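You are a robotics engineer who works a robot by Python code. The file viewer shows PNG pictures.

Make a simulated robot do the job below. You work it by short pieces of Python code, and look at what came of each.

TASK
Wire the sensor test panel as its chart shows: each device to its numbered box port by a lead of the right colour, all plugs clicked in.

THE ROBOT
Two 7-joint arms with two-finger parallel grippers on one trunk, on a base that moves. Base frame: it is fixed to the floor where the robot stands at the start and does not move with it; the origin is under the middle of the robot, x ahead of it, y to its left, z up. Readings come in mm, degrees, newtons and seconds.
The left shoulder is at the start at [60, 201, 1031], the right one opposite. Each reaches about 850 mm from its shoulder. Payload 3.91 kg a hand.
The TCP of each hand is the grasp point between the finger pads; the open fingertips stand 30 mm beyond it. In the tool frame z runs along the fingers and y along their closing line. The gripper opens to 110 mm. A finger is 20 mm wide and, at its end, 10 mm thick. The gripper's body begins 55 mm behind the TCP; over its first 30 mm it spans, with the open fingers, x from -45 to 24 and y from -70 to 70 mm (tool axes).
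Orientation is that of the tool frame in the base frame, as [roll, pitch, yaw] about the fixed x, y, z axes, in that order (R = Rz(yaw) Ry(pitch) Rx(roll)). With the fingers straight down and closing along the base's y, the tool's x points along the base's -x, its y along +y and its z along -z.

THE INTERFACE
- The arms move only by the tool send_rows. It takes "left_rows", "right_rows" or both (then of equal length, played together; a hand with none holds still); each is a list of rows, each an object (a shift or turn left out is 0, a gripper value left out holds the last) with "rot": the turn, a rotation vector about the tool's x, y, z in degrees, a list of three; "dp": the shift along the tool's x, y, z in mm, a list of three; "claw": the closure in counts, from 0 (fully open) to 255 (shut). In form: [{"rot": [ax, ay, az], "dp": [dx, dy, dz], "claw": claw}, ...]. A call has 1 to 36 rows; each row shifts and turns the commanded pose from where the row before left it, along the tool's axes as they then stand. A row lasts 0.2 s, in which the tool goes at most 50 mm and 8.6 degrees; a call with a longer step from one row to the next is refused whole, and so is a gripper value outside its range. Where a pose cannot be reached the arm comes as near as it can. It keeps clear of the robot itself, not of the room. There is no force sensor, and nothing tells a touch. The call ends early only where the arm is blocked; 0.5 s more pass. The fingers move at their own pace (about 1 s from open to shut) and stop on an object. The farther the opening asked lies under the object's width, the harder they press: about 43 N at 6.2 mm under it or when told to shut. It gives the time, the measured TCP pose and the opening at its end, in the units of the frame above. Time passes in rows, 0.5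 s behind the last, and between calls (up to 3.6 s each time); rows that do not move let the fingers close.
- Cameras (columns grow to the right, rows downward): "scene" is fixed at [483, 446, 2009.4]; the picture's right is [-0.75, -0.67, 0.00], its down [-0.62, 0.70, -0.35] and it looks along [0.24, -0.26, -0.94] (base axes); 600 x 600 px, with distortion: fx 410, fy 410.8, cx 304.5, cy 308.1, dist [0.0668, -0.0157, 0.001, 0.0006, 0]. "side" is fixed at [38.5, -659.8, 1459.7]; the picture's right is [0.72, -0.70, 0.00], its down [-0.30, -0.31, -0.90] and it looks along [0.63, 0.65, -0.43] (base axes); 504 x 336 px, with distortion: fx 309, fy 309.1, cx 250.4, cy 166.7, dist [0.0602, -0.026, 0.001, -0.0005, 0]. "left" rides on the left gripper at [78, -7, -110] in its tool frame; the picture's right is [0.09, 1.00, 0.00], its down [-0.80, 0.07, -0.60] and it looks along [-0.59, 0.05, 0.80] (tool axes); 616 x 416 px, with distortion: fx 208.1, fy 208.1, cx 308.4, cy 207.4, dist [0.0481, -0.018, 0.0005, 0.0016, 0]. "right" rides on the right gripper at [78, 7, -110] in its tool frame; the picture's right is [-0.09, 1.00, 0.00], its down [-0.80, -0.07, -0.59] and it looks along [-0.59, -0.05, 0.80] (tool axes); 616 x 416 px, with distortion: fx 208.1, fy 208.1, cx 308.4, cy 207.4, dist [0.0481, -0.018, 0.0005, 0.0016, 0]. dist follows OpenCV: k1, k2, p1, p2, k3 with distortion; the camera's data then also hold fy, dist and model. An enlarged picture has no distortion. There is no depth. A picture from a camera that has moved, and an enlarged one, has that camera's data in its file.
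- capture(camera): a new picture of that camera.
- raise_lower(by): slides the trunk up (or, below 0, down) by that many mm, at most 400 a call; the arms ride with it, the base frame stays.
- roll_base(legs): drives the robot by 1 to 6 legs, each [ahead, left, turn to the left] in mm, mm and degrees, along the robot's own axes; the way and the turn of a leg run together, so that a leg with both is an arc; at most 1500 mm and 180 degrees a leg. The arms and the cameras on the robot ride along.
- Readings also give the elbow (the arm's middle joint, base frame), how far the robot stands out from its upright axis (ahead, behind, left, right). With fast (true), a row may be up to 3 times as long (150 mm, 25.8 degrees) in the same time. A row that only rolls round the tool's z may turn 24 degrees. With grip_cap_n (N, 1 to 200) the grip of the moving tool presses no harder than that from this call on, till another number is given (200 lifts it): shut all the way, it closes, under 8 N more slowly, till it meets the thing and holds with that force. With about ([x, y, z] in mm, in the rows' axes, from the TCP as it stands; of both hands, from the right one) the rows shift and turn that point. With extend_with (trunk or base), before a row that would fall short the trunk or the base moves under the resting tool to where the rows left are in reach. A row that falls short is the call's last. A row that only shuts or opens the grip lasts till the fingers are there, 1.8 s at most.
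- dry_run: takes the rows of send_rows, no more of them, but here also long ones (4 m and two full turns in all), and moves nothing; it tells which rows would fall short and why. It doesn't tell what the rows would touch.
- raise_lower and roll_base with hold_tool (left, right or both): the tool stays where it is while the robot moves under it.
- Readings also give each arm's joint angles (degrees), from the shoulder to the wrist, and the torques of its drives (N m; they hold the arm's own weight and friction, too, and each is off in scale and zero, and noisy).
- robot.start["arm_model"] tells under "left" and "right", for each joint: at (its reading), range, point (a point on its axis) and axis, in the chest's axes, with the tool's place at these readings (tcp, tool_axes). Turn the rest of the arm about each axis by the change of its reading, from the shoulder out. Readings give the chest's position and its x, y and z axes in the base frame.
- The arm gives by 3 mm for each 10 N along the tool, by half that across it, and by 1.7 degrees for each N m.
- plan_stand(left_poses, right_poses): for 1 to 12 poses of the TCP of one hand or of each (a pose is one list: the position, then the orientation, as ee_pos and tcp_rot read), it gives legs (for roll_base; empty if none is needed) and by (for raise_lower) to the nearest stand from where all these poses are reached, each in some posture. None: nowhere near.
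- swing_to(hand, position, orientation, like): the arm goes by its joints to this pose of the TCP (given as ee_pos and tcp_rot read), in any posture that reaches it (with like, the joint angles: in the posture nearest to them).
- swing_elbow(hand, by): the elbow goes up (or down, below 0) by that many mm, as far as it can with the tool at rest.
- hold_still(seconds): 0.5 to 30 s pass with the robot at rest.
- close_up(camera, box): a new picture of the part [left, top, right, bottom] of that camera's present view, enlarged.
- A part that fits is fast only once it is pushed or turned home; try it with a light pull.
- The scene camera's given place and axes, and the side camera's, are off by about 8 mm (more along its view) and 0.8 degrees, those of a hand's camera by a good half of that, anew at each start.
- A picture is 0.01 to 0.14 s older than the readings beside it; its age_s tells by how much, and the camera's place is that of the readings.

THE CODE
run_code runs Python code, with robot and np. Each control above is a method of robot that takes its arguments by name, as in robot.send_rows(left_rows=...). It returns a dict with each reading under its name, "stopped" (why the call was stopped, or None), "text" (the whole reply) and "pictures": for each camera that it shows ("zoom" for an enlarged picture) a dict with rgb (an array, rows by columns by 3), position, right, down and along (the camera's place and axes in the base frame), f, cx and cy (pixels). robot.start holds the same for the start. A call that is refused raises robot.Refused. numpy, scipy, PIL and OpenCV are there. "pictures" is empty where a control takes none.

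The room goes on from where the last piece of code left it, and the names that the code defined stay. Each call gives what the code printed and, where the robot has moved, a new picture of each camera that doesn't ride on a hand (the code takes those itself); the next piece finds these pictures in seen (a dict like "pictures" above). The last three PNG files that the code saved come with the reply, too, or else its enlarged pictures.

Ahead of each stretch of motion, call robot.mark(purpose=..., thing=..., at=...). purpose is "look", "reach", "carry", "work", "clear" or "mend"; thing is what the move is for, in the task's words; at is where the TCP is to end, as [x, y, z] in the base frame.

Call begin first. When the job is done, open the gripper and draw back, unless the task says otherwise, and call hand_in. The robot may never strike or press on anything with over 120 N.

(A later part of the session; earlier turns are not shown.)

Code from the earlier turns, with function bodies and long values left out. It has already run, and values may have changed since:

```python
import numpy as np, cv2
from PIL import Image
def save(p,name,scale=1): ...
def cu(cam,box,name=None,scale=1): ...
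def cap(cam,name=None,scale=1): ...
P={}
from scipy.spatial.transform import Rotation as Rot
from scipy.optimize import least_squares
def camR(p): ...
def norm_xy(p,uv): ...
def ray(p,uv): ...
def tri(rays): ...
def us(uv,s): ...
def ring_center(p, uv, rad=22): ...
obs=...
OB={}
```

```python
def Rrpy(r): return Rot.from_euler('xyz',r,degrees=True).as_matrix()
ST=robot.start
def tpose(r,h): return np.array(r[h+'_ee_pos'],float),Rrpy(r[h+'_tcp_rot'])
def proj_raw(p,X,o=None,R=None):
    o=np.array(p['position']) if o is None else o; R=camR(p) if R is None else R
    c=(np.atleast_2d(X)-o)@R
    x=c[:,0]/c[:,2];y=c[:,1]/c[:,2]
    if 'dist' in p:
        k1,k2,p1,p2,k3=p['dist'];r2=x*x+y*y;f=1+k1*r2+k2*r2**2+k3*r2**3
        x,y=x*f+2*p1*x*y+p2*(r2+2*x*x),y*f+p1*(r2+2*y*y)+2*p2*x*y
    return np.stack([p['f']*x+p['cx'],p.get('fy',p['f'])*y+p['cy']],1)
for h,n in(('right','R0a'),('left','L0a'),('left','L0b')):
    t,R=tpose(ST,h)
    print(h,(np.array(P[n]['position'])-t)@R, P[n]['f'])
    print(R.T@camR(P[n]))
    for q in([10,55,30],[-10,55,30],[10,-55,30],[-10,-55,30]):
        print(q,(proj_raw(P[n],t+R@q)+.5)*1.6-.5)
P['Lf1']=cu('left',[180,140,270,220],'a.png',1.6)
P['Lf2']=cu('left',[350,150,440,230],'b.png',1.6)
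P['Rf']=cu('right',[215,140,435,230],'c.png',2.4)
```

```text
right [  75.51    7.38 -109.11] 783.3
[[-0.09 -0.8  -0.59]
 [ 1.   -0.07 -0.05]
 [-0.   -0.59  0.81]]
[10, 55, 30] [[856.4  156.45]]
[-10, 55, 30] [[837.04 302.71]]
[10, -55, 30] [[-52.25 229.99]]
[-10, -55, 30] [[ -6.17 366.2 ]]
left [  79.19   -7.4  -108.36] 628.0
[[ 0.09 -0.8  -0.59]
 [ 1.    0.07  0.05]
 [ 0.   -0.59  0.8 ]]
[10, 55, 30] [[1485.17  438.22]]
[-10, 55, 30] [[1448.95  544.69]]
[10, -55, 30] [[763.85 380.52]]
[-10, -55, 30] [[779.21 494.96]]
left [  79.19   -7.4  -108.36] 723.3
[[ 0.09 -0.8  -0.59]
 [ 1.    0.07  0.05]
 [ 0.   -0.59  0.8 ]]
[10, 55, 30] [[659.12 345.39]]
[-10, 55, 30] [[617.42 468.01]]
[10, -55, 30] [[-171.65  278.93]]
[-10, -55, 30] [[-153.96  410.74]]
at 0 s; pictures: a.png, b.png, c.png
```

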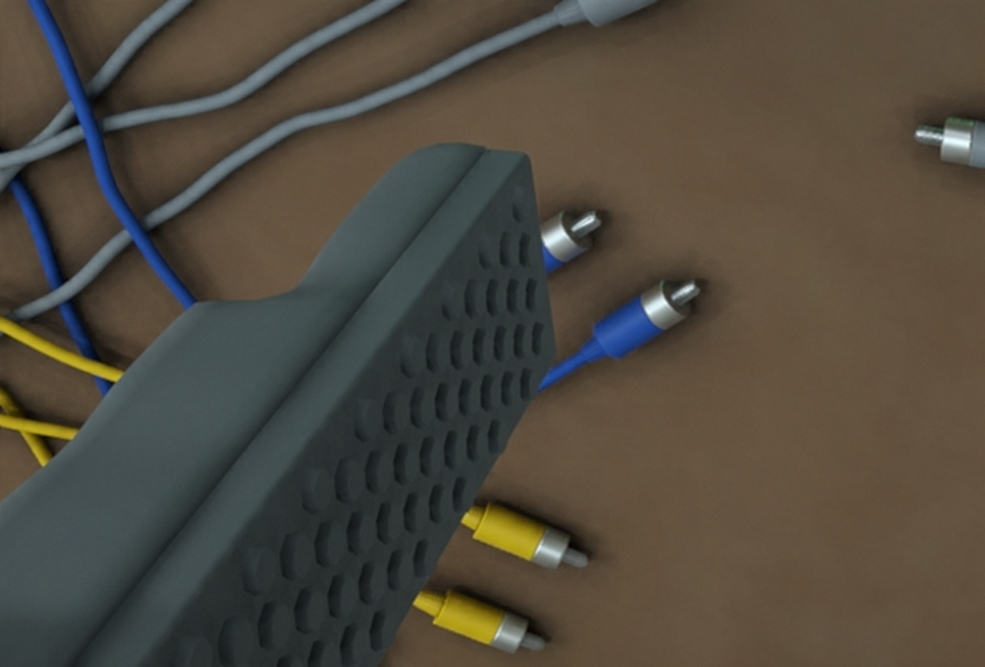

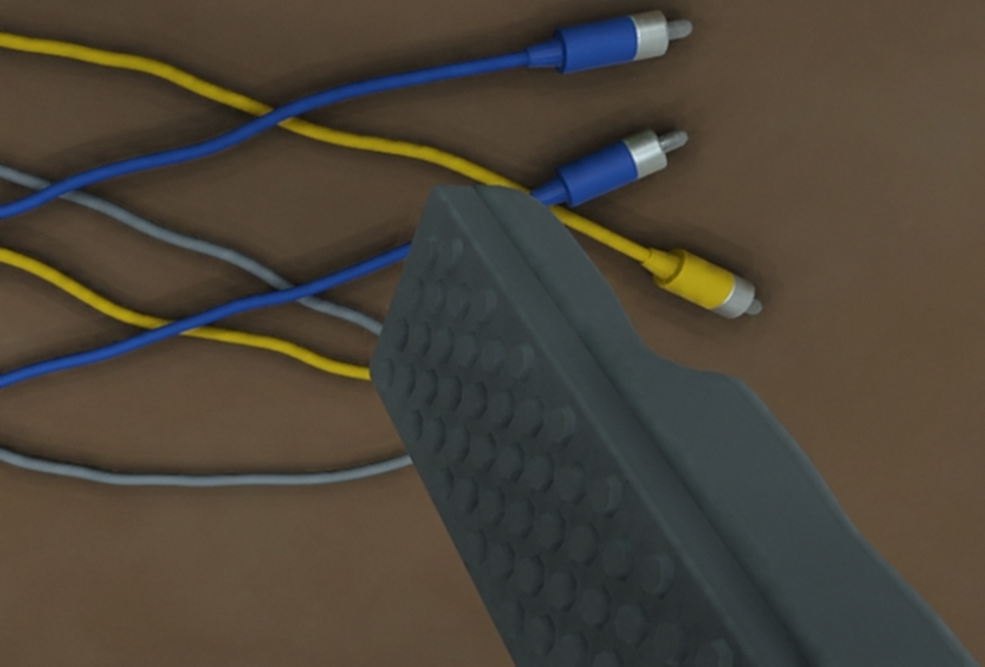

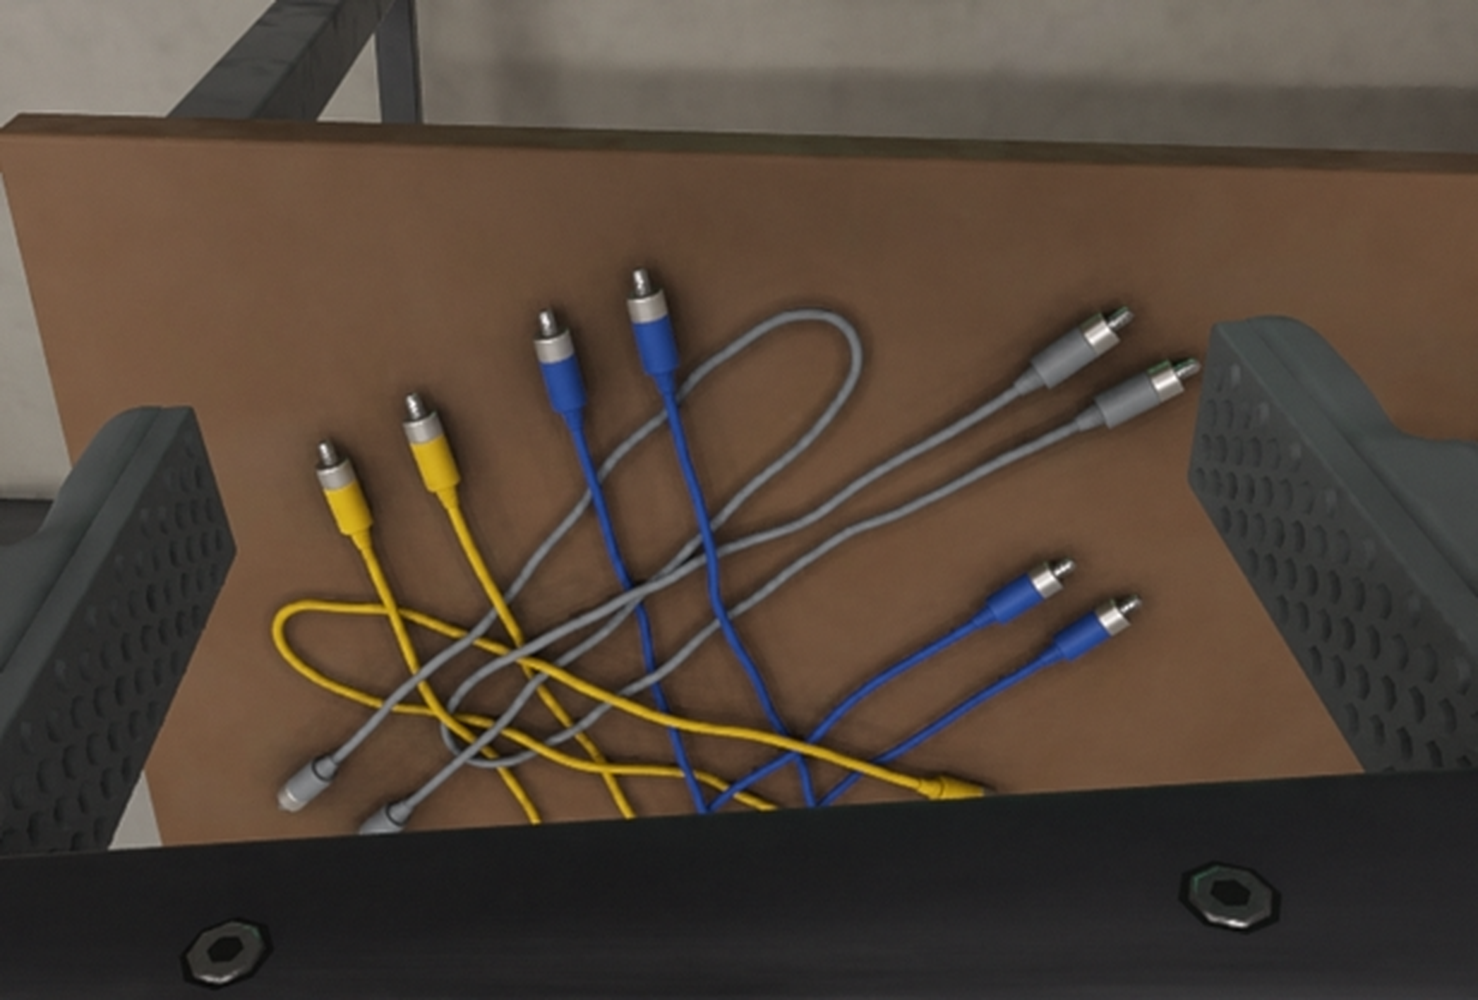

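```python
ims=[]
SC={}
for h,pts in (('left',[(318,494),(466,503),(794,523),(927,532)]),('right',[(381,511),(497,504),(793,488),(929,481)])):
    row=[]
    for i,uv in enumerate(pts):
        u,v=us(uv,2)
        p=cu(h,[int(u-50),int(v-34),int(u+50),int(v+34)])
        SC[h,i]=p
        o,d=ray(P[h[0].upper()+'0'],(u,v)); c=proj_raw(p,o+d*100)[0]
        x0,y0=int(c[0]-80),int(c[1]-70)
        sub=p['rgb'][y0:y0+140,x0:x0+160]
        p['off']=(x0,y0)
        sub=np.clip(sub.astype(float)*2,0,255).astype(np.uint8)
        row.append(cv2.resize(sub,None,fx=2,fy=2,interpolation=cv2.INTER_CUBIC))
    ims.append(np.hstack(row))
Image.fromarray(np.vstack(ims)).save('a.png')
P['Rf1']=cu('right',[195,150,285,220],'b.png',1.6)
P['Rf2']=cu('right',[360,140,450,210],'c.png',1.6)
```

```text
at 0 s; pictures: a.png, b.png, c.png
```

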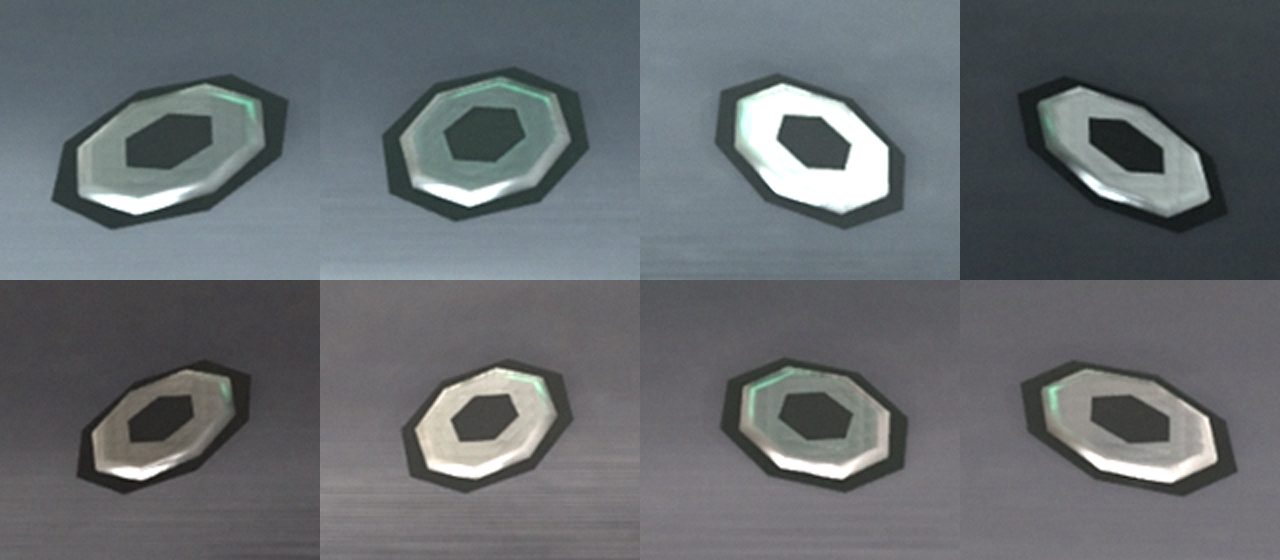

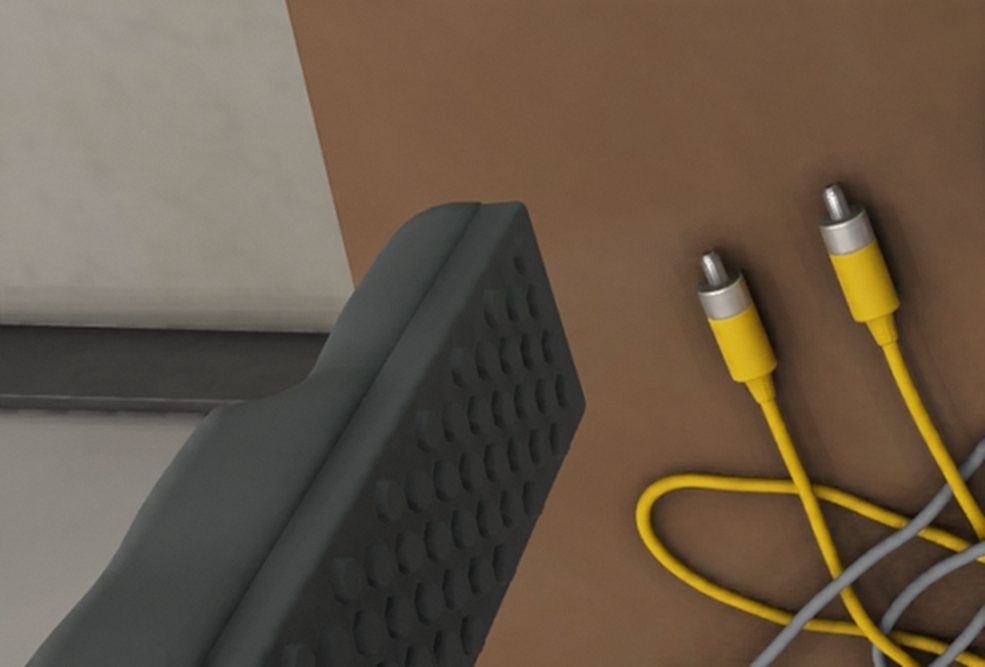

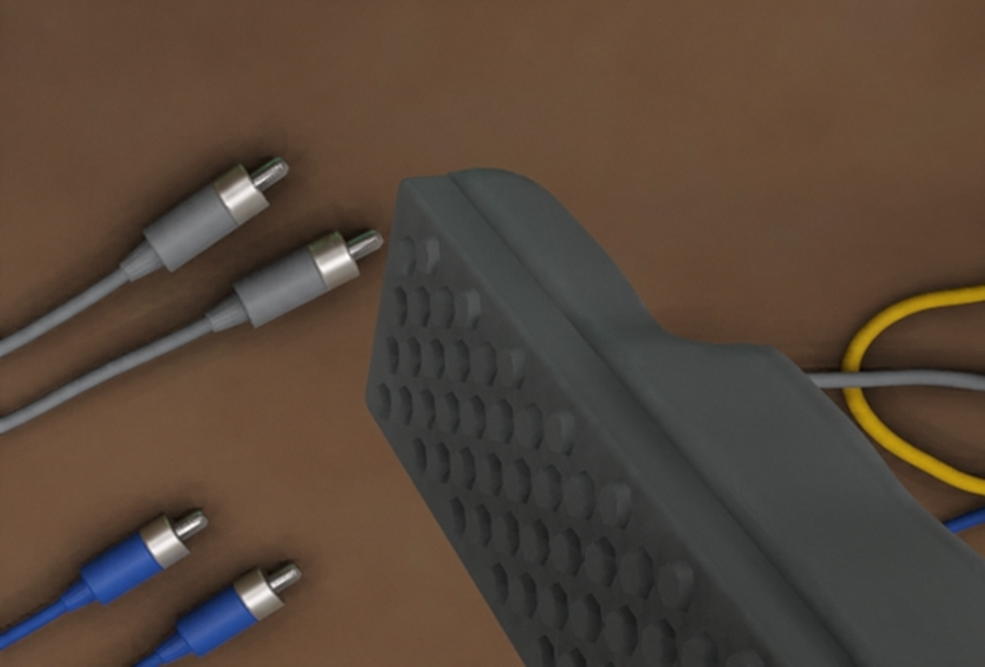

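```python
O=[]  # (cam, stillid, xy, sigma, pointkey)
STILL={('left',0):tpose(ST,'left'),('right',0):tpose(ST,'right')}
def add(cam,sid,p,uv,key,sig=0.7):
    O.append((cam,sid,norm_xy(p,uv),sig/p['f'],key))
for k,l in OB.items():
    for n,c in l: add('scene' if n[0]=='s' else 'side',None,P[n],c,('S',k),0.4)
tips={
('sR',1.6,'scene'):dict(Y1a=(858,407),Y1b=(841,481),B2a=(826,600),B2b=(803,672),G1a=(441,914),G1b=(517,903),B1a=(265,749),B1b=(342,734),Y2a=(100,442),Y2b=(138,523)),
('sideR',2,'side'):dict(Y1a=(577,587),Y1b=(483,556),B2a=(343,518),B2b=(265,489),G1b=(78,270),G1a=(81,227),B1b=(249,190),B1a=(242,150)),
('L0a',1.6,'left'):dict(Y1a=(142,178),Y1b=(210,148),B2a=(307,92),B2b=(379,70),G1b=(782,182),G1a=(842,234),B1b=(782,387),B1a=(840,426),Y2b=(775,582),Y2a=(750,630)),
('R0a',1.6,'right'):dict(Y1a=(139,255),Y1b=(217,212),B2a=(335,138),B2b=(417,101),G1b=(849,139),G1a=(908,185),B1b=(799,360),B1a=(856,393)),
('sL',1.6,'scene'):dict(G3a=(799,240),G3b=(891,192),Y3b=(153,841),B3a=(340,844),B3b=(426,879)),
('sideL',2,'side'):dict(G3a=(658,477),G3b=(696,543),B3a=(185,196),B3b=(126,234)),
('L0b',1.6,'left'):dict(G3b=(66,228),G3a=(162,268),B3b=(844,213),B3a=(841,286),Y3b=(890,399))}
for (n,s,cam),d in tips.items():
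    for k,uv in d.items(): add(cam,(cam,0) if cam in('left','right') else None,P[n],us(uv,s),('T',k),1.2)
# fingers in fixed cameras
add('side',None,P['dH'],us((525,620),2),('F','right',0,(0,-65,30)),2.0)
add('side',None,P['dH'],us((342,510),2),('F','right',0,(0,55,30)),2.0)
add('scene',None,P['sHR'],us((212,850),1.6),('F','right',0,(0,65,30)),5.0)
add('scene',None,P['sHL'],us((144,718),1.6),('F','left',0,(0,65,30)),6.0)
# own finger corners
for cam,n,uv,sx,sy in [('left','Lf1',(528,152),1,-1),('left','Lf1',(556,358),-1,-1),('left','Lf2',(435,185),1,1),('left','Lf2',(369,373),-1,1),
                       ('right','Rf1',(524,201),1,-1),('right','Rf1',(586,405),-1,-1),('right','Rf2',(400,178),1,1),('right','Rf2',(365,402),-1,1)]:
    add(cam,(cam,0),P[n],us(uv,1.6),('C',sx,sy),1.5)
scr={'left':[(169,142),(484,134),(814,143),(1127,146)],'right':[(161,419),(485,418),(816,415),(1130,418)]}
for j,h in enumerate(('left','right')):
    for i,uv in enumerate(scr[h]):
        p=SC[h,i]; u=us((uv[0]-320*i,uv[1]-280*j),2)+p['off']
        add(h,(h,0),p,u,('W',i),0.7)
CAM0={c:(np.array(ST['pictures'][c]['position'],float),camR(ST['pictures'][c])) for c in('scene','side')}
for h,n,sg in(('right','R0a',1),('left','L0a',-1)):
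    t,R=tpose(ST,h); CAM0[h]=(np.array([78,7*sg,-110.]),R.T@camR(P[n]))
DEV=['STOP','NEAR','PLG','FAR','LIGHT','PLE','BEAC','PDG','PDE']
class Par:
    def __init__(s): s.idx={};s.x=[];s.pri=[]
    def add(s,k,v,sig=None):
        v=np.atleast_1d(np.array(v,float)); s.idx[k]=slice(len(s.x),len(s.x)+len(v)); s.x+=list(v)
        s.pri+=list(np.broadcast_to(1e5 if sig is None else sig,v.shape))
def sock_pos(g,k):
    x0,y0,yaw,zb,zd,sb,sd,ud,nd=g('panel'); a=np.radians(yaw)
    n=np.array([np.cos(a),np.sin(a),0]);l=np.array([-np.sin(a),np.cos(a),0])
    if k in DEV: return np.array([x0,y0,zd])+l*(ud-(DEV.index(k)-4)*sd)+n*nd
    return np.array([x0,y0,zb])-l*(int(k)-5)*sb
def rv(v): return Rot.from_rotvec(np.radians(v)).as_matrix()
def bundle(verbose=True):
    pr=Par()
    for c in('scene','side'): pr.add(c,np.zeros(6),[8,8,12,.8,.8,.8])
    for c in('left','right'): pr.add(c,np.zeros(6),[4.5,4.5,6,.45,.45,.45])
    for k in STILL: pr.add(('st',k),np.zeros(6),[1,1,1,.12,.12,.12])
    pr.add('panel',[919,135,-6.6,882,1007,50,105,0,0]); pr.add('ztip',[800]); pr.add('fc',[10,55,30],[1,.3,.7]); pr.add('scr',[25,50,25,-65],[1.5,1e3,1e3,10])
    for o in O:
        if o[4][0]=='T' and o[4] not in pr.idx: pr.add(o[4],[650,0,0],[1e5,1e5,0.7])
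    x0=np.array(pr.x);pri=np.array(pr.pri)
    def unpack(x):
        g=lambda k:x[pr.idx[k]]
        cams={c:(CAM0[c][0]+CAM0[c][1]@g(c)[:3],CAM0[c][1]@rv(g(c)[3:])) for c in CAM0}
        st={k:(STILL[k][0]+g(('st',k))[:3],rv(g(('st',k))[3:])@STILL[k][1]) for k in STILL}
        return g,cams,st
    def res(x):
        g,cams,st=unpack(x);out=[]
        for cam,sid,xy,sig,key in O:
            o,R=cams[cam]
            if key[0]=='C': w=g('fc');X=np.array([key[1]*w[0],key[2]*w[1],w[2]])
            elif key[0]=='W': w=g('scr');X=np.array([w[0],[-w[1],-w[2],w[2],w[1]][key[1]],w[3]])
            else:
                if key[0]=='S': X=sock_pos(g,key[1])
                elif key[0]=='T': X=g(key)+[0,0,g('ztip')[0]]
                elif key[0]=='F': t,Rt=st[key[1],key[2]];X=t+Rt@np.array(key[3],float)
                if sid is not None: t,Rt=st[sid];X=(X-t)@Rt
            c=(X-o)@R; out.append((c[:2]/c[2]-xy)/sig)
        return np.concatenate(out+[(x-x0)/pri])
    s=least_squares(res,x0,loss='soft_l1',f_scale=2.5,x_scale='jac')
    g,cams,st=unpack(s.x); r=s.fun[:2*len(O)].reshape(-1,2)
    cov=np.linalg.inv(s.jac.T@s.jac); sd=np.sqrt(np.diag(cov))
    if verbose:
        print('rms',np.sqrt((r**2).mean()))
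        for k in pr.idx:
            if k[0]!='T': print(k,g(k),sd[pr.idx[k]])
        for o,e in zip(O,r):
            if np.abs(e).max()>2.5: print('big',o[0],o[1],o[4],e)
    return g,cams,st
G,CAMS,STS=bundle()
for k in DEV+list('123456789'): print(k,sock_pos(G,k))
```

```text
rms 0.36319961170815157
scene [-2.08  9.66 11.73 -0.46  0.66 -0.01] [3.17 2.84 4.05 0.17 0.16 0.12]
side [-2.05  2.22 -0.61 -0.03  0.38 -0.42] [2.22 1.8  3.58 0.14 0.13 0.17]
left [-0.57  1.49  7.27 -0.02  0.23 -0.25] [0.2  0.69 0.87 0.21 0.07 0.03]
right [-5.8   2.37  0.28 -0.41 -0.69 -0.13] [0.11 0.71 0.91 0.21 0.06 0.03]
('st', ('left', 0)) [-0.06  0.03  0.09 -0.02  0.   -0.03] [0.87 0.94 0.86 0.09 0.11 0.1 ]
('st', ('right', 0)) [ 0.14 -0.13  0.06 -0.05 -0.01  0.02] [0.86 0.93 0.86 0.1  0.11 0.1 ]
panel [ 908.45  132.86   -6.84  876.99 1001.9    49.9   104.76    0.     -0.62] [3.01 1.44 0.12 2.6  2.32 0.23 0.47 0.12 0.49]
ztip [807.12] [2.25]
fc [ 9.61 55.15 29.79] [0.09 0.28 0.66]
scr [ 24.09  44.94  24.66 -63.39] [0.88 0.79 0.44 1.05]
big scene None ('S', 'BEAC') [ 0.44 -3.48]
STOP [ 957.7   549.01 1001.9 ]
NEAR [ 945.24  444.99 1001.9 ]
PLG [ 932.77  340.97 1001.9 ]
FAR [ 920.3   236.95 1001.9 ]
LIGHT [ 907.83  132.94 1001.9 ]
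PLE [ 895.36   28.92 1001.9 ]
BEAC [ 882.89  -75.1  1001.9 ]
PDG [ 870.42 -179.12 1001.9 ]
PDE [ 857.95 -283.14 1001.9 ]
1 [932.21 331.05 876.99]
2 [926.27 281.5  876.99]
3 [920.33 231.95 876.99]
4 [914.39 182.41 876.99]
5 [908.45 132.86 876.99]
6 [902.51  83.31 876.99]
7 [896.57  33.77 876.99]
8 [890.63 -15.78 876.99]
9 [884.69 -65.33 876.99]
at 0 s; pictures: none, as the robot has not moved
```

```python
def campose(cam,tp=None):
    o,R=CAMS[cam]
    if tp is None: return o,R
    return tp[0]+tp[1]@o, tp[1]@R
def fixp(p,cam,tp=None):
    q=dict(p); o,R=campose(cam,tp); q['position']=o;q['right'],q['down'],q['along']=R.T; return q
def on_z(p,uv,z):
    o,d=ray(p,uv); return o+d*(z-o[2])/d[2]
def setframe():
    global PO,PN,PL,ZT,PYAW
    x0,y0,PYAW=G('panel')[:3];a=np.radians(PYAW)
    PO=np.array([x0,y0,0]);PN=np.array([np.cos(a),np.sin(a),0]);PL=np.array([-np.sin(a),np.cos(a),0]);ZT=G('ztip')[0]
setframe()
def W(d,l,z): return PO-PN*d+PL*l+np.array([0,0,z])   # d: distance out from the socket plane, l: to the left of port 5
def Pf(X): X=np.array(X,float); return np.array([-(X-PO)@PN,(X-PO)@PL,X[2]])
def topview(name,pics,lr=(620,-620),dr=(-60,460),s=1.25,z=None,grid=True):
    z=ZT if z is None else z
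    ls=np.arange(lr[0],lr[1],-1/s);ds=np.arange(dr[0],dr[1],1/s)
    Lg,Dg=np.meshgrid(ls,ds)
    X=PO[None]-PN[None]*Dg.reshape(-1,1)+PL[None]*Lg.reshape(-1,1)+np.array([0,0,z])
    out=np.zeros(Lg.shape+(3,),np.uint8)
    for p in pics:
        uv=proj_raw(p,X).reshape(Lg.shape+(2,)).astype(np.float32)
        im=cv2.remap(p['rgb'],uv[...,0],uv[...,1],cv2.INTER_CUBIC)
        h,w=p['rgb'].shape[:2]; m=(uv[...,0]>1)&(uv[...,0]<w-2)&(uv[...,1]>1)&(uv[...,1]<h-2)
        out[m]=im[m]
    out=(255*(out/255.)**0.75).astype(np.uint8)
    if grid:
        ov=out.copy()
        for l in range(-600,601,100):
            x=int(round((lr[0]-l)*s)); cv2.line(ov,(x,0),(x,out.shape[0]),(255,255,255),1)
        for d in range(0,501,100):
            y=int(round((d-dr[0])*s)); cv2.line(ov,(0,y),(out.shape[1],y),(255,255,255),1)
        out=cv2.addWeighted(out,.8,ov,.2,0)
        for l in range(-600,601,100): cv2.putText(out,str(l),(int((lr[0]-l)*s)+2,12),0,.45,(255,255,255),1)
        for d in range(0,501,100): cv2.putText(out,str(d),(2,int((d-dr[0])*s)-2),0,.45,(255,255,255),1)
    if name: Image.fromarray(out).save(name)
    return out
def scene_tiles(lr=(560,-560),dr=(0,440),step=230):
    base=fixp(cap('scene'),'scene'); pics=[base]
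    nl=int(np.ceil((lr[0]-lr[1])/step));nd=int(np.ceil((dr[1]-dr[0])/step))
    for i in range(nl):
        for j in range(nd):
            c=proj_raw(base,W(dr[0]+(j+.5)*(dr[1]-dr[0])/nd,lr[0]-(i+.5)*(lr[0]-lr[1])/nl,ZT))[0]
            pics.append(fixp(cu('scene',[int(c[0]-60),int(c[1]-60),int(c[0]+60),int(c[1]+60)]),'scene'))
    return pics
T0=scene_tiles()
topview('a.png',T0)
topview('b.png',T0,lr=(-60,-560),dr=(20,440),s=2.4)
topview('c.png',T0,lr=(400,-100),dr=(80,440),s=2.4)
print(Pf([0,0,0]))
```

```text
[ 886.18 -240.04    0.  ]
at 0 s; pictures: a.png, b.png, c.png
```

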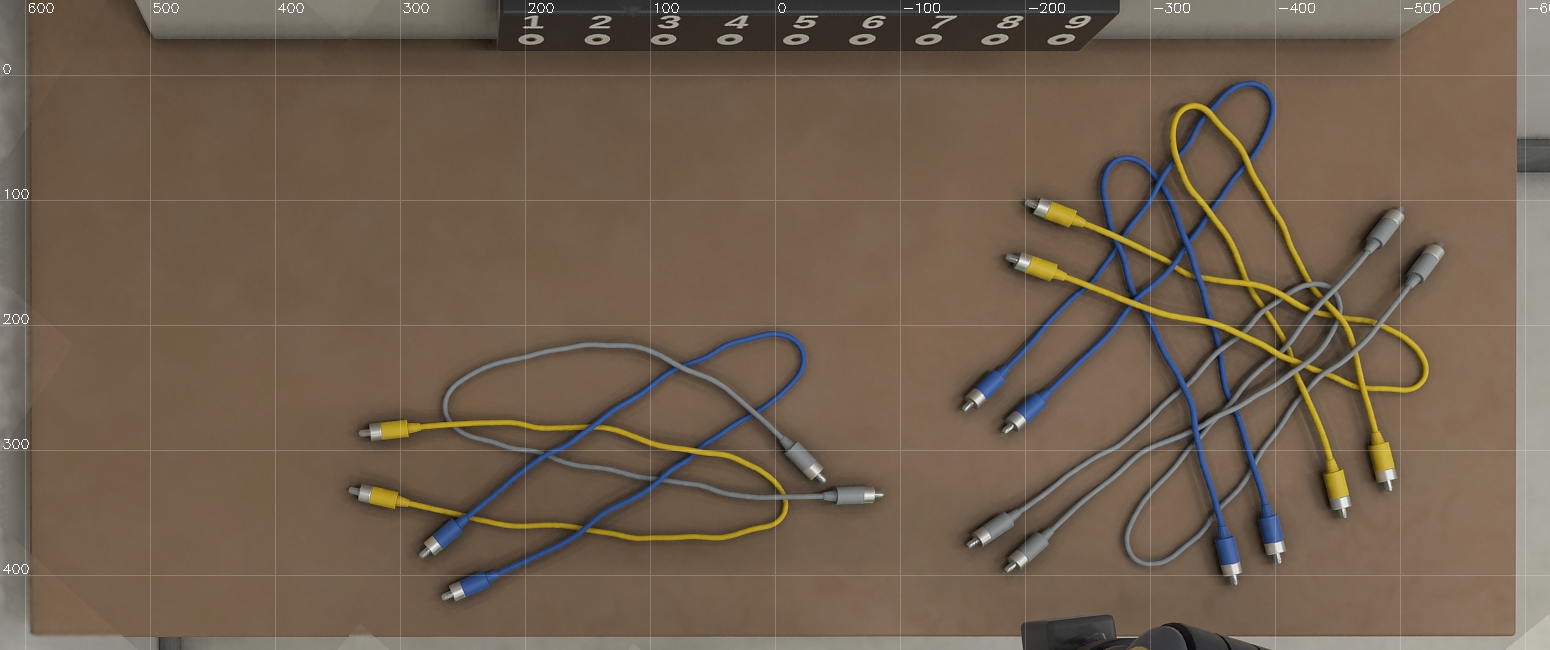

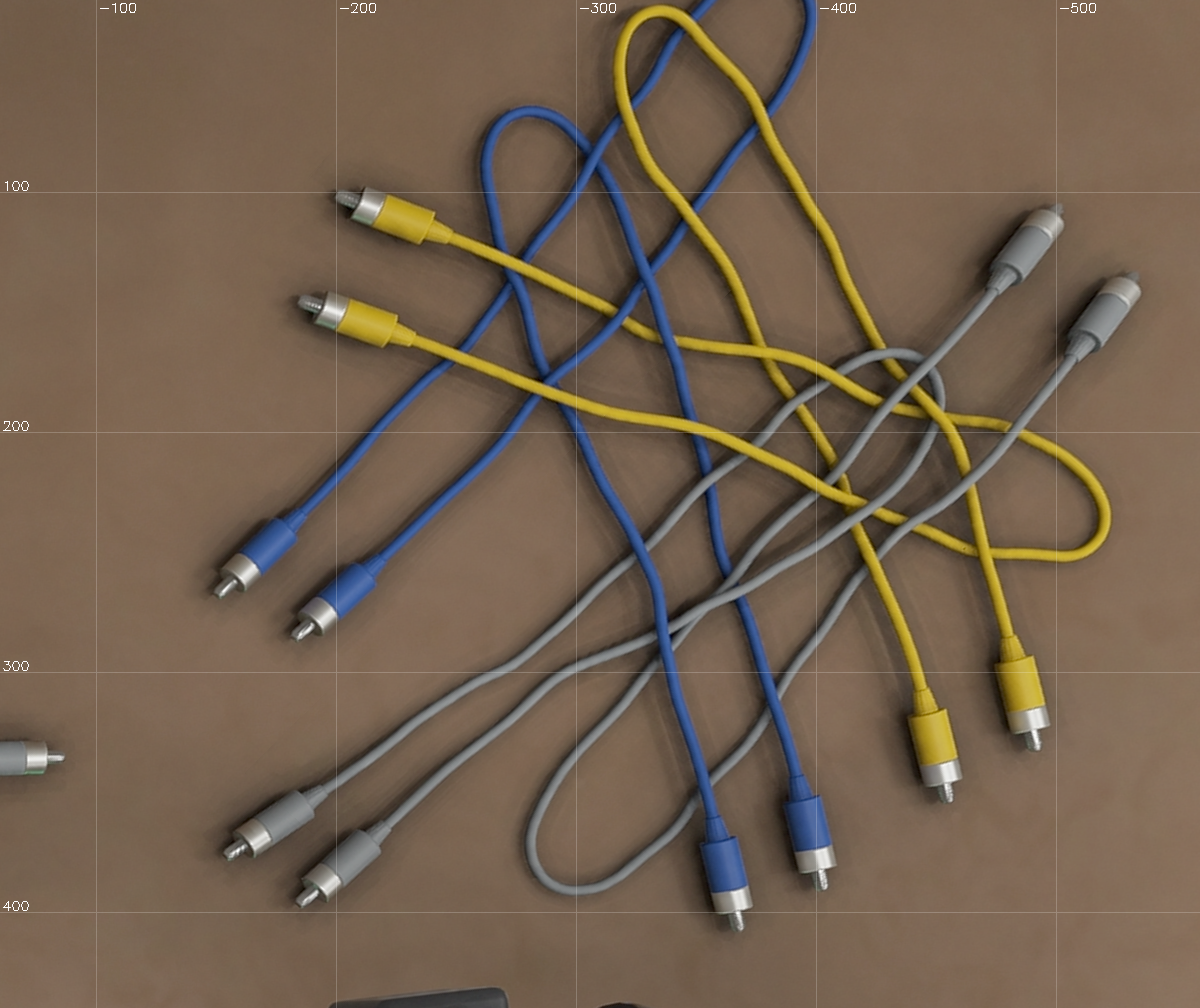

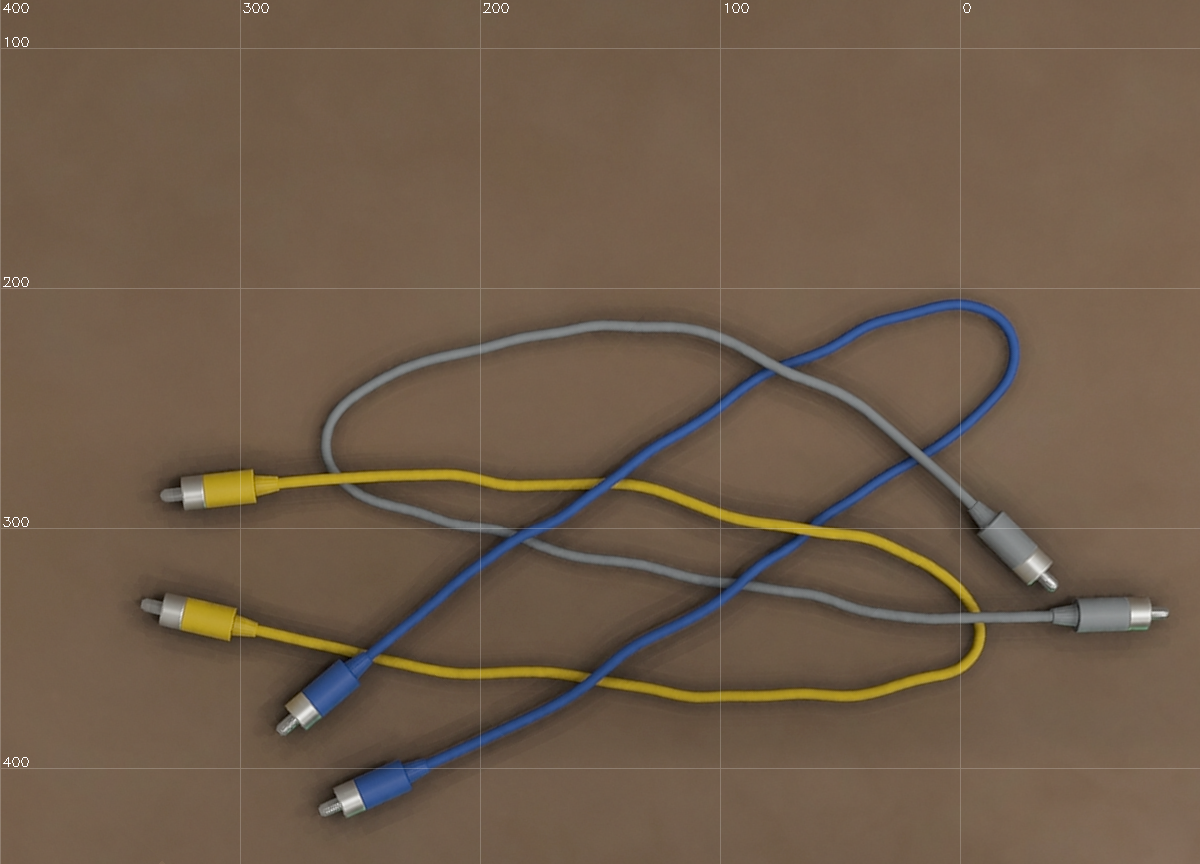

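```python
import time
AM=ST['arm_model']
def fk(h,q,full=False):
    m=AM[h];R=np.eye(3);t=np.zeros(3);pts=[];axs=[]
    for i in range(7):
        a=np.array(m['axis'][i]);a/=np.linalg.norm(a);p=np.array(m['point'][i])
        pts.append(R@p+t);axs.append(R@a)
        Ri=cv2.Rodrigues(a*np.radians(q[i]-m['at'][i]))[0]
        t=t+R@(p-Ri@p);R=R@Ri
    Rt=np.array(m['tool_axes']).T;u,s,vt=np.linalg.svd(Rt);Rt=u@vt
    if full: return R@np.array(m['tcp'])+t,R@Rt,np.array(pts),np.array(axs)
    return R@np.array(m['tcp'])+t,R@Rt
def ik(h,p,R,q0=None,it=80):
    m=AM[h];lo,hi=np.array(m['range']).T;q=np.array(m['at'] if q0 is None else q0,float)
    for k in range(it):
        t,Rt,pts,axs=fk(h,q,True)
        e=np.r_[p-t,300*Rot.from_matrix(R@Rt.T).as_rotvec()]
        J=np.vstack([np.cross(axs,t-pts).T,300*axs.T])
        Ji=J.T@np.linalg.inv(J@J.T+100*np.eye(6))
        x=(2*q-lo-hi)/(hi-lo); z=-0.15*x**5-0.02*np.radians(q-m['at'])*np.array([1,1,1,0,0,0,0])
        dq=Ji@e+(np.eye(7)-Ji@J)@z*(k<it-8)
        dq*=min(1,0.3/np.abs(dq).max()) if np.abs(dq).max()>0 else 1
        q=np.clip(q+np.degrees(dq),lo,hi)
    t,Rt=fk(h,q);e=np.r_[p-t,300*Rot.from_matrix(R@Rt.T).as_rotvec()]
    return q,np.linalg.norm(e),np.min(np.minimum(q-lo,hi-q))
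Z=np.array([0,0,1.])
def Rtool(phi,tilt):
    # phi: heading of the plug's pin, degrees left of the panel's inward normal; fingers lean toward the pin by tilt
    a=np.radians(PYAW+phi);f=np.array([np.cos(a),np.sin(a),0]);t=np.radians(tilt)
    z=f*np.sin(t)-Z*np.cos(t);x=-f*np.cos(t)-Z*np.sin(t)
    return np.stack([x,np.cross(z,x),z],1)
plugs0=dict(Y2a=(110,-225,72),Y2b=(153,-209,73),B1a=(251,-168,137),B1b=(271,-202,133),G1a=(363,-174,125),G1b=(383,-201,130),B2b=(385,-363,190),B2a=(365,-398,189),Y1b=(332,-450,192),Y1a=(308,-486,191),G2a=(122,-487,-38),G2b=(151,-520,-37),
 G3a=(309,-23,-139),G3b=(336,-64,-90),Y3a=(284,309,96),Y3b=(337,318,77),B3a=(369,266,133),B3b=(409,246,113))
def test_stand(d,l,zc=1030,tilt=25,yaw=0):
    o=W(d,l,zc);Rb=rv([0,0,PYAW+yaw])
    def t(h,X,phi):
        R=Rtool(phi,tilt);best=None
        for q7 in(0,-140,140):
            q0=np.array(AM[h]['at']);q0[6]=q7
            q,e,mg=ik(h,(X-R[:,2]*27-o)@Rb,Rb.T@R,q0,40)
            if e<3 and(best is None or mg>best[0]): best=(mg,q)
        return '   --' if best is None else '%3d j4=%3d j7=%4d'%(best[0],best[1][3],best[1][6])
    for k,(a,b,phi) in plugs0.items(): print(k,'L:',t('left',W(a,b,ZT),phi).ljust(22),'R:',t('right',W(a,b,ZT),phi))
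    for k in DEV+list('1359'): X=sock_pos(G,k)-PN*20; print(k,'L:',t('left',X,0).ljust(22),'R:',t('right',X,0))
test_stand(690,0)
```

```text
Y2a L:    --                  R:  68 j4= 78 j7= -93
Y2b L:    --                  R:  62 j4= 89 j7= -87
B1a L:   2 j4= 29 j7=-169     R:  45 j4= 91 j7=-126
B1b L:   0 j4= 20 j7=-172     R:  43 j4= 96 j7=-128
G1a L:  13 j4= 61 j7=-158     R:  32 j4=119 j7=-124
G1b L:  17 j4= 57 j7=-154     R:  30 j4=121 j7=-131
B2b L:  10 j4= 12 j7=-110     R:  24 j4=110 j7= 147
B2a L:    --                  R:  25 j4=102 j7= 146
Y1b L:    --                  R:  29 j4= 90 j7= 142
Y1a L:    --                  R:  31 j4= 80 j7= 140
G2a L:    --                  R:  69 j4= 82 j7=  31
G2b L:    --                  R:  66 j4= 85 j7=  20
G3a L:  54 j4= 97 j7=-106     R:  16 j4= 88 j7=-155
G3b L:  34 j4=117 j7= -51     R:  24 j4=109 j7= 147
Y3a L:  38 j4=113 j7= 132     R:  42 j4= 65 j7= -47
Y3b L:  21 j4=130 j7= 142     R:  47 j4= 78 j7= -15
B3a L:  30 j4=119 j7= 141     R:  45 j4= 75 j7= -80
B3b L:  19 j4=132 j7= 143     R:  54 j4= 94 j7= -58
STOP L:  49 j4= 51 j7= -26     R:    --
NEAR L:  60 j4= 62 j7= -13     R:    --
PLG L:  64 j4= 66 j7=   0     R:    --
FAR L:  61 j4= 63 j7=  13     R:  30 j4= 32 j7=  42
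LIGHT L:  51 j4= 53 j7=  24     R:  51 j4= 53 j7=  36
PLE L:  30 j4= 32 j7=  31     R:  61 j4= 63 j7=  20
BEAC L:    --                  R:  64 j4= 66 j7=   6
PDG L:    --                  R:  60 j4= 62 j7=  -2
PDE L:    --                  R:  49 j4= 51 j7= -13
1 L:  69 j4= 74 j7=  25     R:    --
3 L:  64 j4= 71 j7=  38     R:  44 j4= 46 j7=  51
5 L:  56 j4= 62 j7=  47     R:  56 j4= 63 j7=  44
9 L:    --                  R:  69 j4= 74 j7=  20
at 0 s; pictures: none, as the robot has not moved
```

```python
p=fixp(cu('scene',[360,330,600,570]),'scene');im=p['rgb'].copy()
for z,col in((250,(255,0,0)),(800,(0,255,0)),(1030,(0,128,255))):
    for r in (150,220,287):
        a=np.linspace(0,2*np.pi,60);uv=proj_raw(p,np.stack([r*np.cos(a),r*np.sin(a),0*a+z],1))
        if (z==250)==(r==287): cv2.polylines(im,[uv.astype(np.int32)],True,col,1)
Image.fromarray(im).resize((960,960)).save('a.png')
p=fixp(cap('side'),'side');im=cv2.resize(p['rgb'],None,fx=2,fy=2)
for z,col in((800,(0,255,0)),(1030,(0,128,255))):
    for r in (150,220):
        a=np.linspace(0,2*np.pi,60);uv=proj_raw(p,np.stack([r*np.cos(a),r*np.sin(a),0*a+z],1))*2
        cv2.polylines(im,[uv.astype(np.int32)],True,col,1)
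Image.fromarray(im).save('b.png')
```

```text
at 0 s; pictures: a.png, b.png
```

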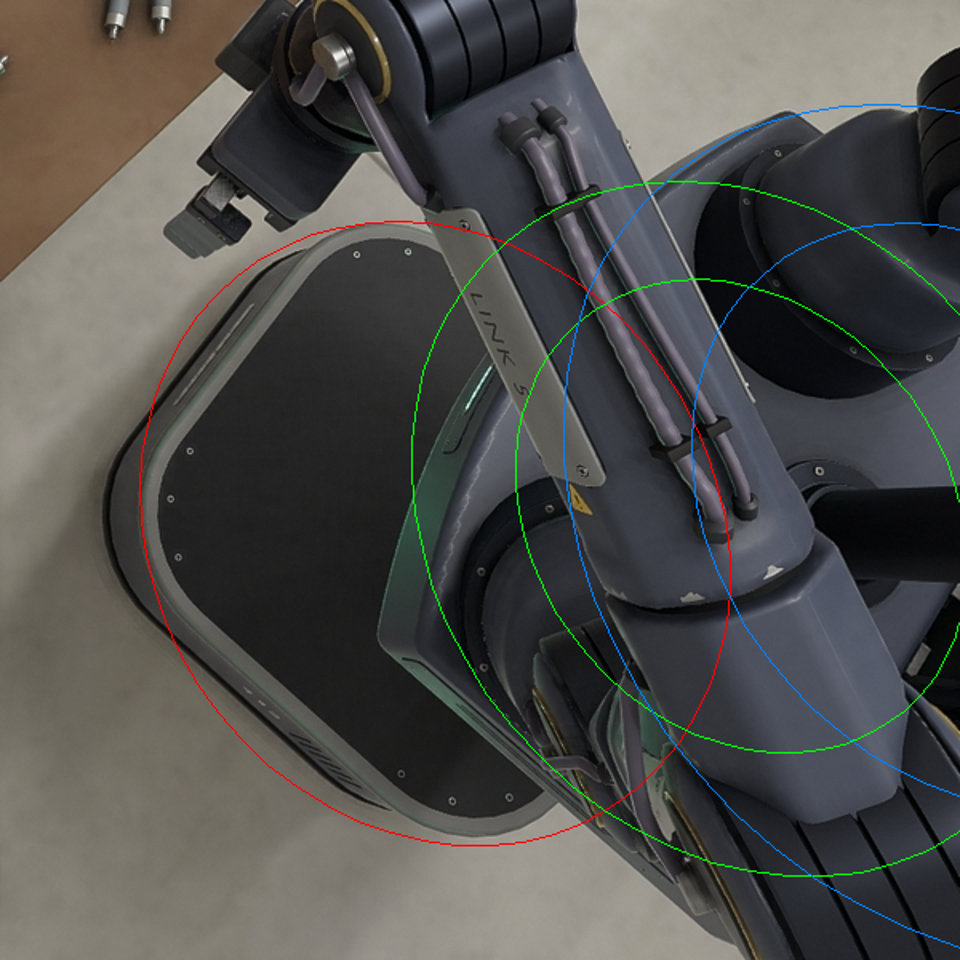

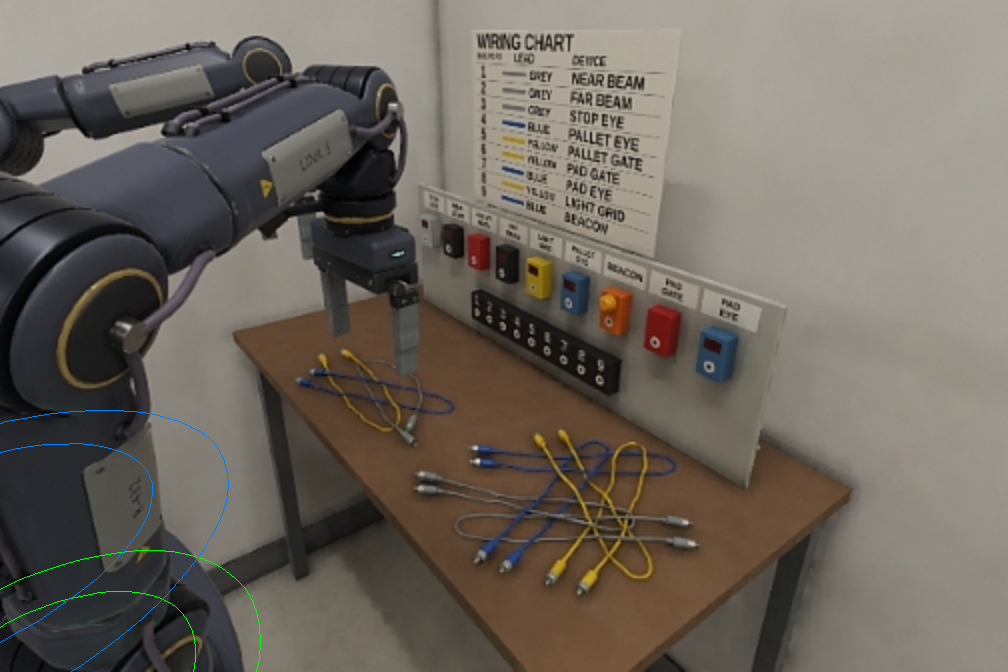

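```python
p=fixp(cu('scene',[360,330,600,570]),'scene')
for uv in[(488,352),(440,430),(400,540),(377,635),(385,660)]:
    print([on_z(p,us(uv,1.6),z)[:2] for z in(720,760,800,840,880)])
p=fixp(cap('side'),'side')
for uv in[(200,575),(232,625),(245,665)]:
    print([on_z(p,us(uv,2),z)[:2] for z in(720,760,800,840,880)])
print(Pf(on_z(T0[0],(196,552),799)),Pf(on_z(T0[0],(499,267),799)))
tilt=25
def pose6(X,phi):
    R=Rtool(phi,tilt);return list(X-R[:,2]*27)+list(Rot.from_matrix(R).as_euler('xyz',degrees=True))
print(robot.plan_stand(left_poses=[pose6(sock_pos(G,k)-PN*20,0) for k in('STOP','1','5','FAR')]+[pose6(W(*plugs0[k][:2],ZT),plugs0[k][2]) for k in('G3a','Y3a','B3b')],
 right_poses=[pose6(sock_pos(G,k)-PN*20,0) for k in('PDE','2','LIGHT')]+[pose6(W(*plugs0[k][:2],ZT),plugs0[k][2]) for k in('Y1a','G2b','G1b','B2b')]))
```

```text
[array([163.43,  -0.48]), array([173.4 ,  13.68]), array([183.37,  27.85]), array([193.35,  42.01]), array([203.32,  56.18])]
[array([159.11,  69.49]), array([169.22,  81.46]), array([179.33,  93.43]), array([189.43, 105.4 ]), array([199.54, 117.37])]
[array([138.43, 151.4 ]), array([149.19, 160.8 ]), array([159.94, 170.2 ]), array([170.7, 179.6]), array([181.46, 189.  ])]
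[array([115.2 , 213.99]), array([126.69, 221.43]), array([138.17, 228.87]), array([149.66, 236.3 ]), array([161.14, 243.74])]
[array([101.88, 223.59]), array([113.78, 230.72]), array([125.69, 237.86]), array([137.59, 244.99]), array([149.49, 252.13])]
[array([206.  , 151.36]), array([196.78, 107.41]), array([187.57,  63.46]), array([178.35,  19.52]), array([169.14, -24.43])]
[array([203.43,  31.47]), array([194.36,  -5.98]), array([185.28, -43.43]), array([176.2 , -80.88]), array([ 167.13, -118.33])]
[array([190.5 , -39.39]), array([182.13, -73.  ]), array([ 173.75, -106.61]), array([ 165.37, -140.22]), array([ 157.  , -173.83])]
[444.79 594.8  799.  ] [ 447.4  -597.38  799.  ]
{'stopped': None, 'text': 'legs: [[300.0, 225.0, 0.0], [0.0, 0.0, 15.0]]\nby: 100.0', 'legs': [[300.0, 225.0, 0.0], [0.0, 0.0, 15.0]], 'by': 100.0, 'pictures': {}}
at 0 s; pictures: scene, side, 049_zoom.png
```

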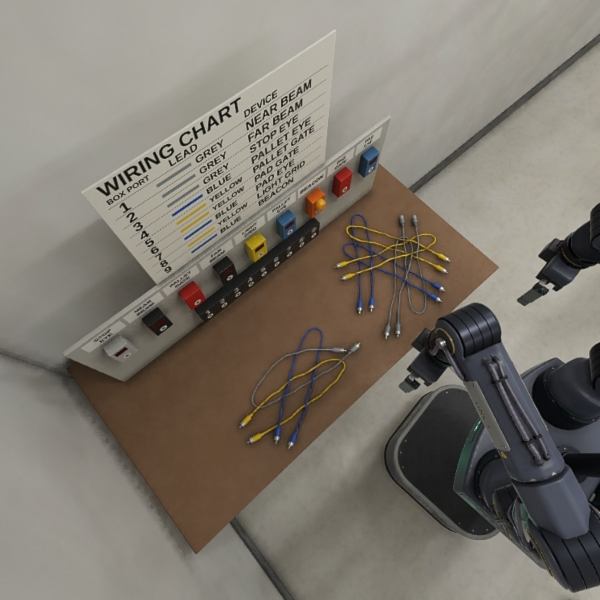

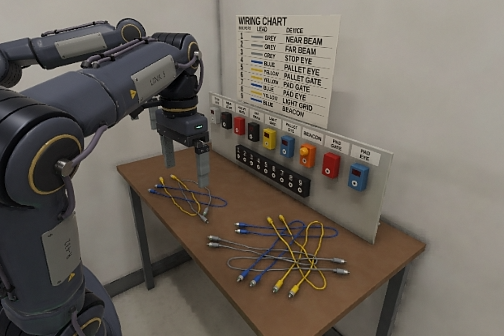

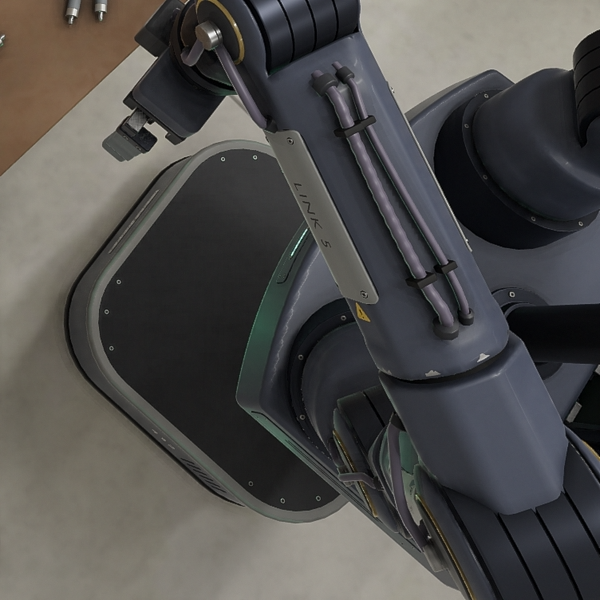

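```python
tg=W(685,10,0);b=np.array(ST['robot x, y, heading']);turn=PYAW-b[2]
d=rv([0,0,-b[2]-turn/2])@(tg-[b[0],b[1],0]);print(tg,d,turn)
robot.mark(purpose='reach',thing='leads on the table before the sensor test panel',at=list(map(float,tg+rv([0,0,PYAW])@np.array(ST['right_ee_pos']))))
LAST=robot.roll_base(legs=[[float(d[0]),float(d[1]),float(turn)]])
print(LAST['text'])
for h in('left','right'):
    p=cap(h,h+'.png',2);t,R=tpose(LAST,h);print(h,(p['position']-t)@R,Rot.from_matrix(CAM0[h][1].T@R.T@camR(p)).as_rotvec(degrees=True))
    P[h+'1']=p
```

```text
[229.51 224.32   0.  ] [217.02 237.88   0.  ] -6.735796689449558
t: 2.5
left_ee_pos: [663.5, 334.0, 1215.0]
left_tcp_rot: [180.0, -0.1, 173.4]
left_finger_gap: 110.1
left_joint angles: [-26.4, 14.7, -0.3, 71.0, -18.3, 102.8, 23.4]
left_joint torques: [-3.68, -8.02, 2.19, -4.31, 0.03, 0.05, -0.01]
left_elbow: [399.1, 483.9, 1350.3]
right_ee_pos: [548.6, 23.3, 1195.0]
right_tcp_rot: [-180.0, -0.1, 173.5]
right_finger_gap: 110.0
right_joint angles: [-18.7, 1.7, 11.8, 88.7, -17.7, 99.7, 29.2]
right_joint torques: [-3.06, -6.64, 2.22, -5.27, -0.03, 0.04, -0.02]
right_elbow: [262.3, -98.6, 1349.7]
trunk travel left (down, up): [-475.0, 115.0]
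robot x, y, heading: [236.6, 225.0, -6.6]
stands out: [467.0, 287.0, 353.0, 391.0]
chest position: [231.4, 226.1, 1030.2]
chest axes: [[0.9933, -0.1152, -0.0014], [0.1152, 0.9933, 0.0], [0.0014, -0.0001, 1.0]]
left [  76.45   -7.31 -108.57] [ 0.04  0.06 -0.06]
right [  76.64    8.4  -111.77] [-0.01 -0.21  0.06]
at 2 s; pictures: scene, side, left.png, right.png
```

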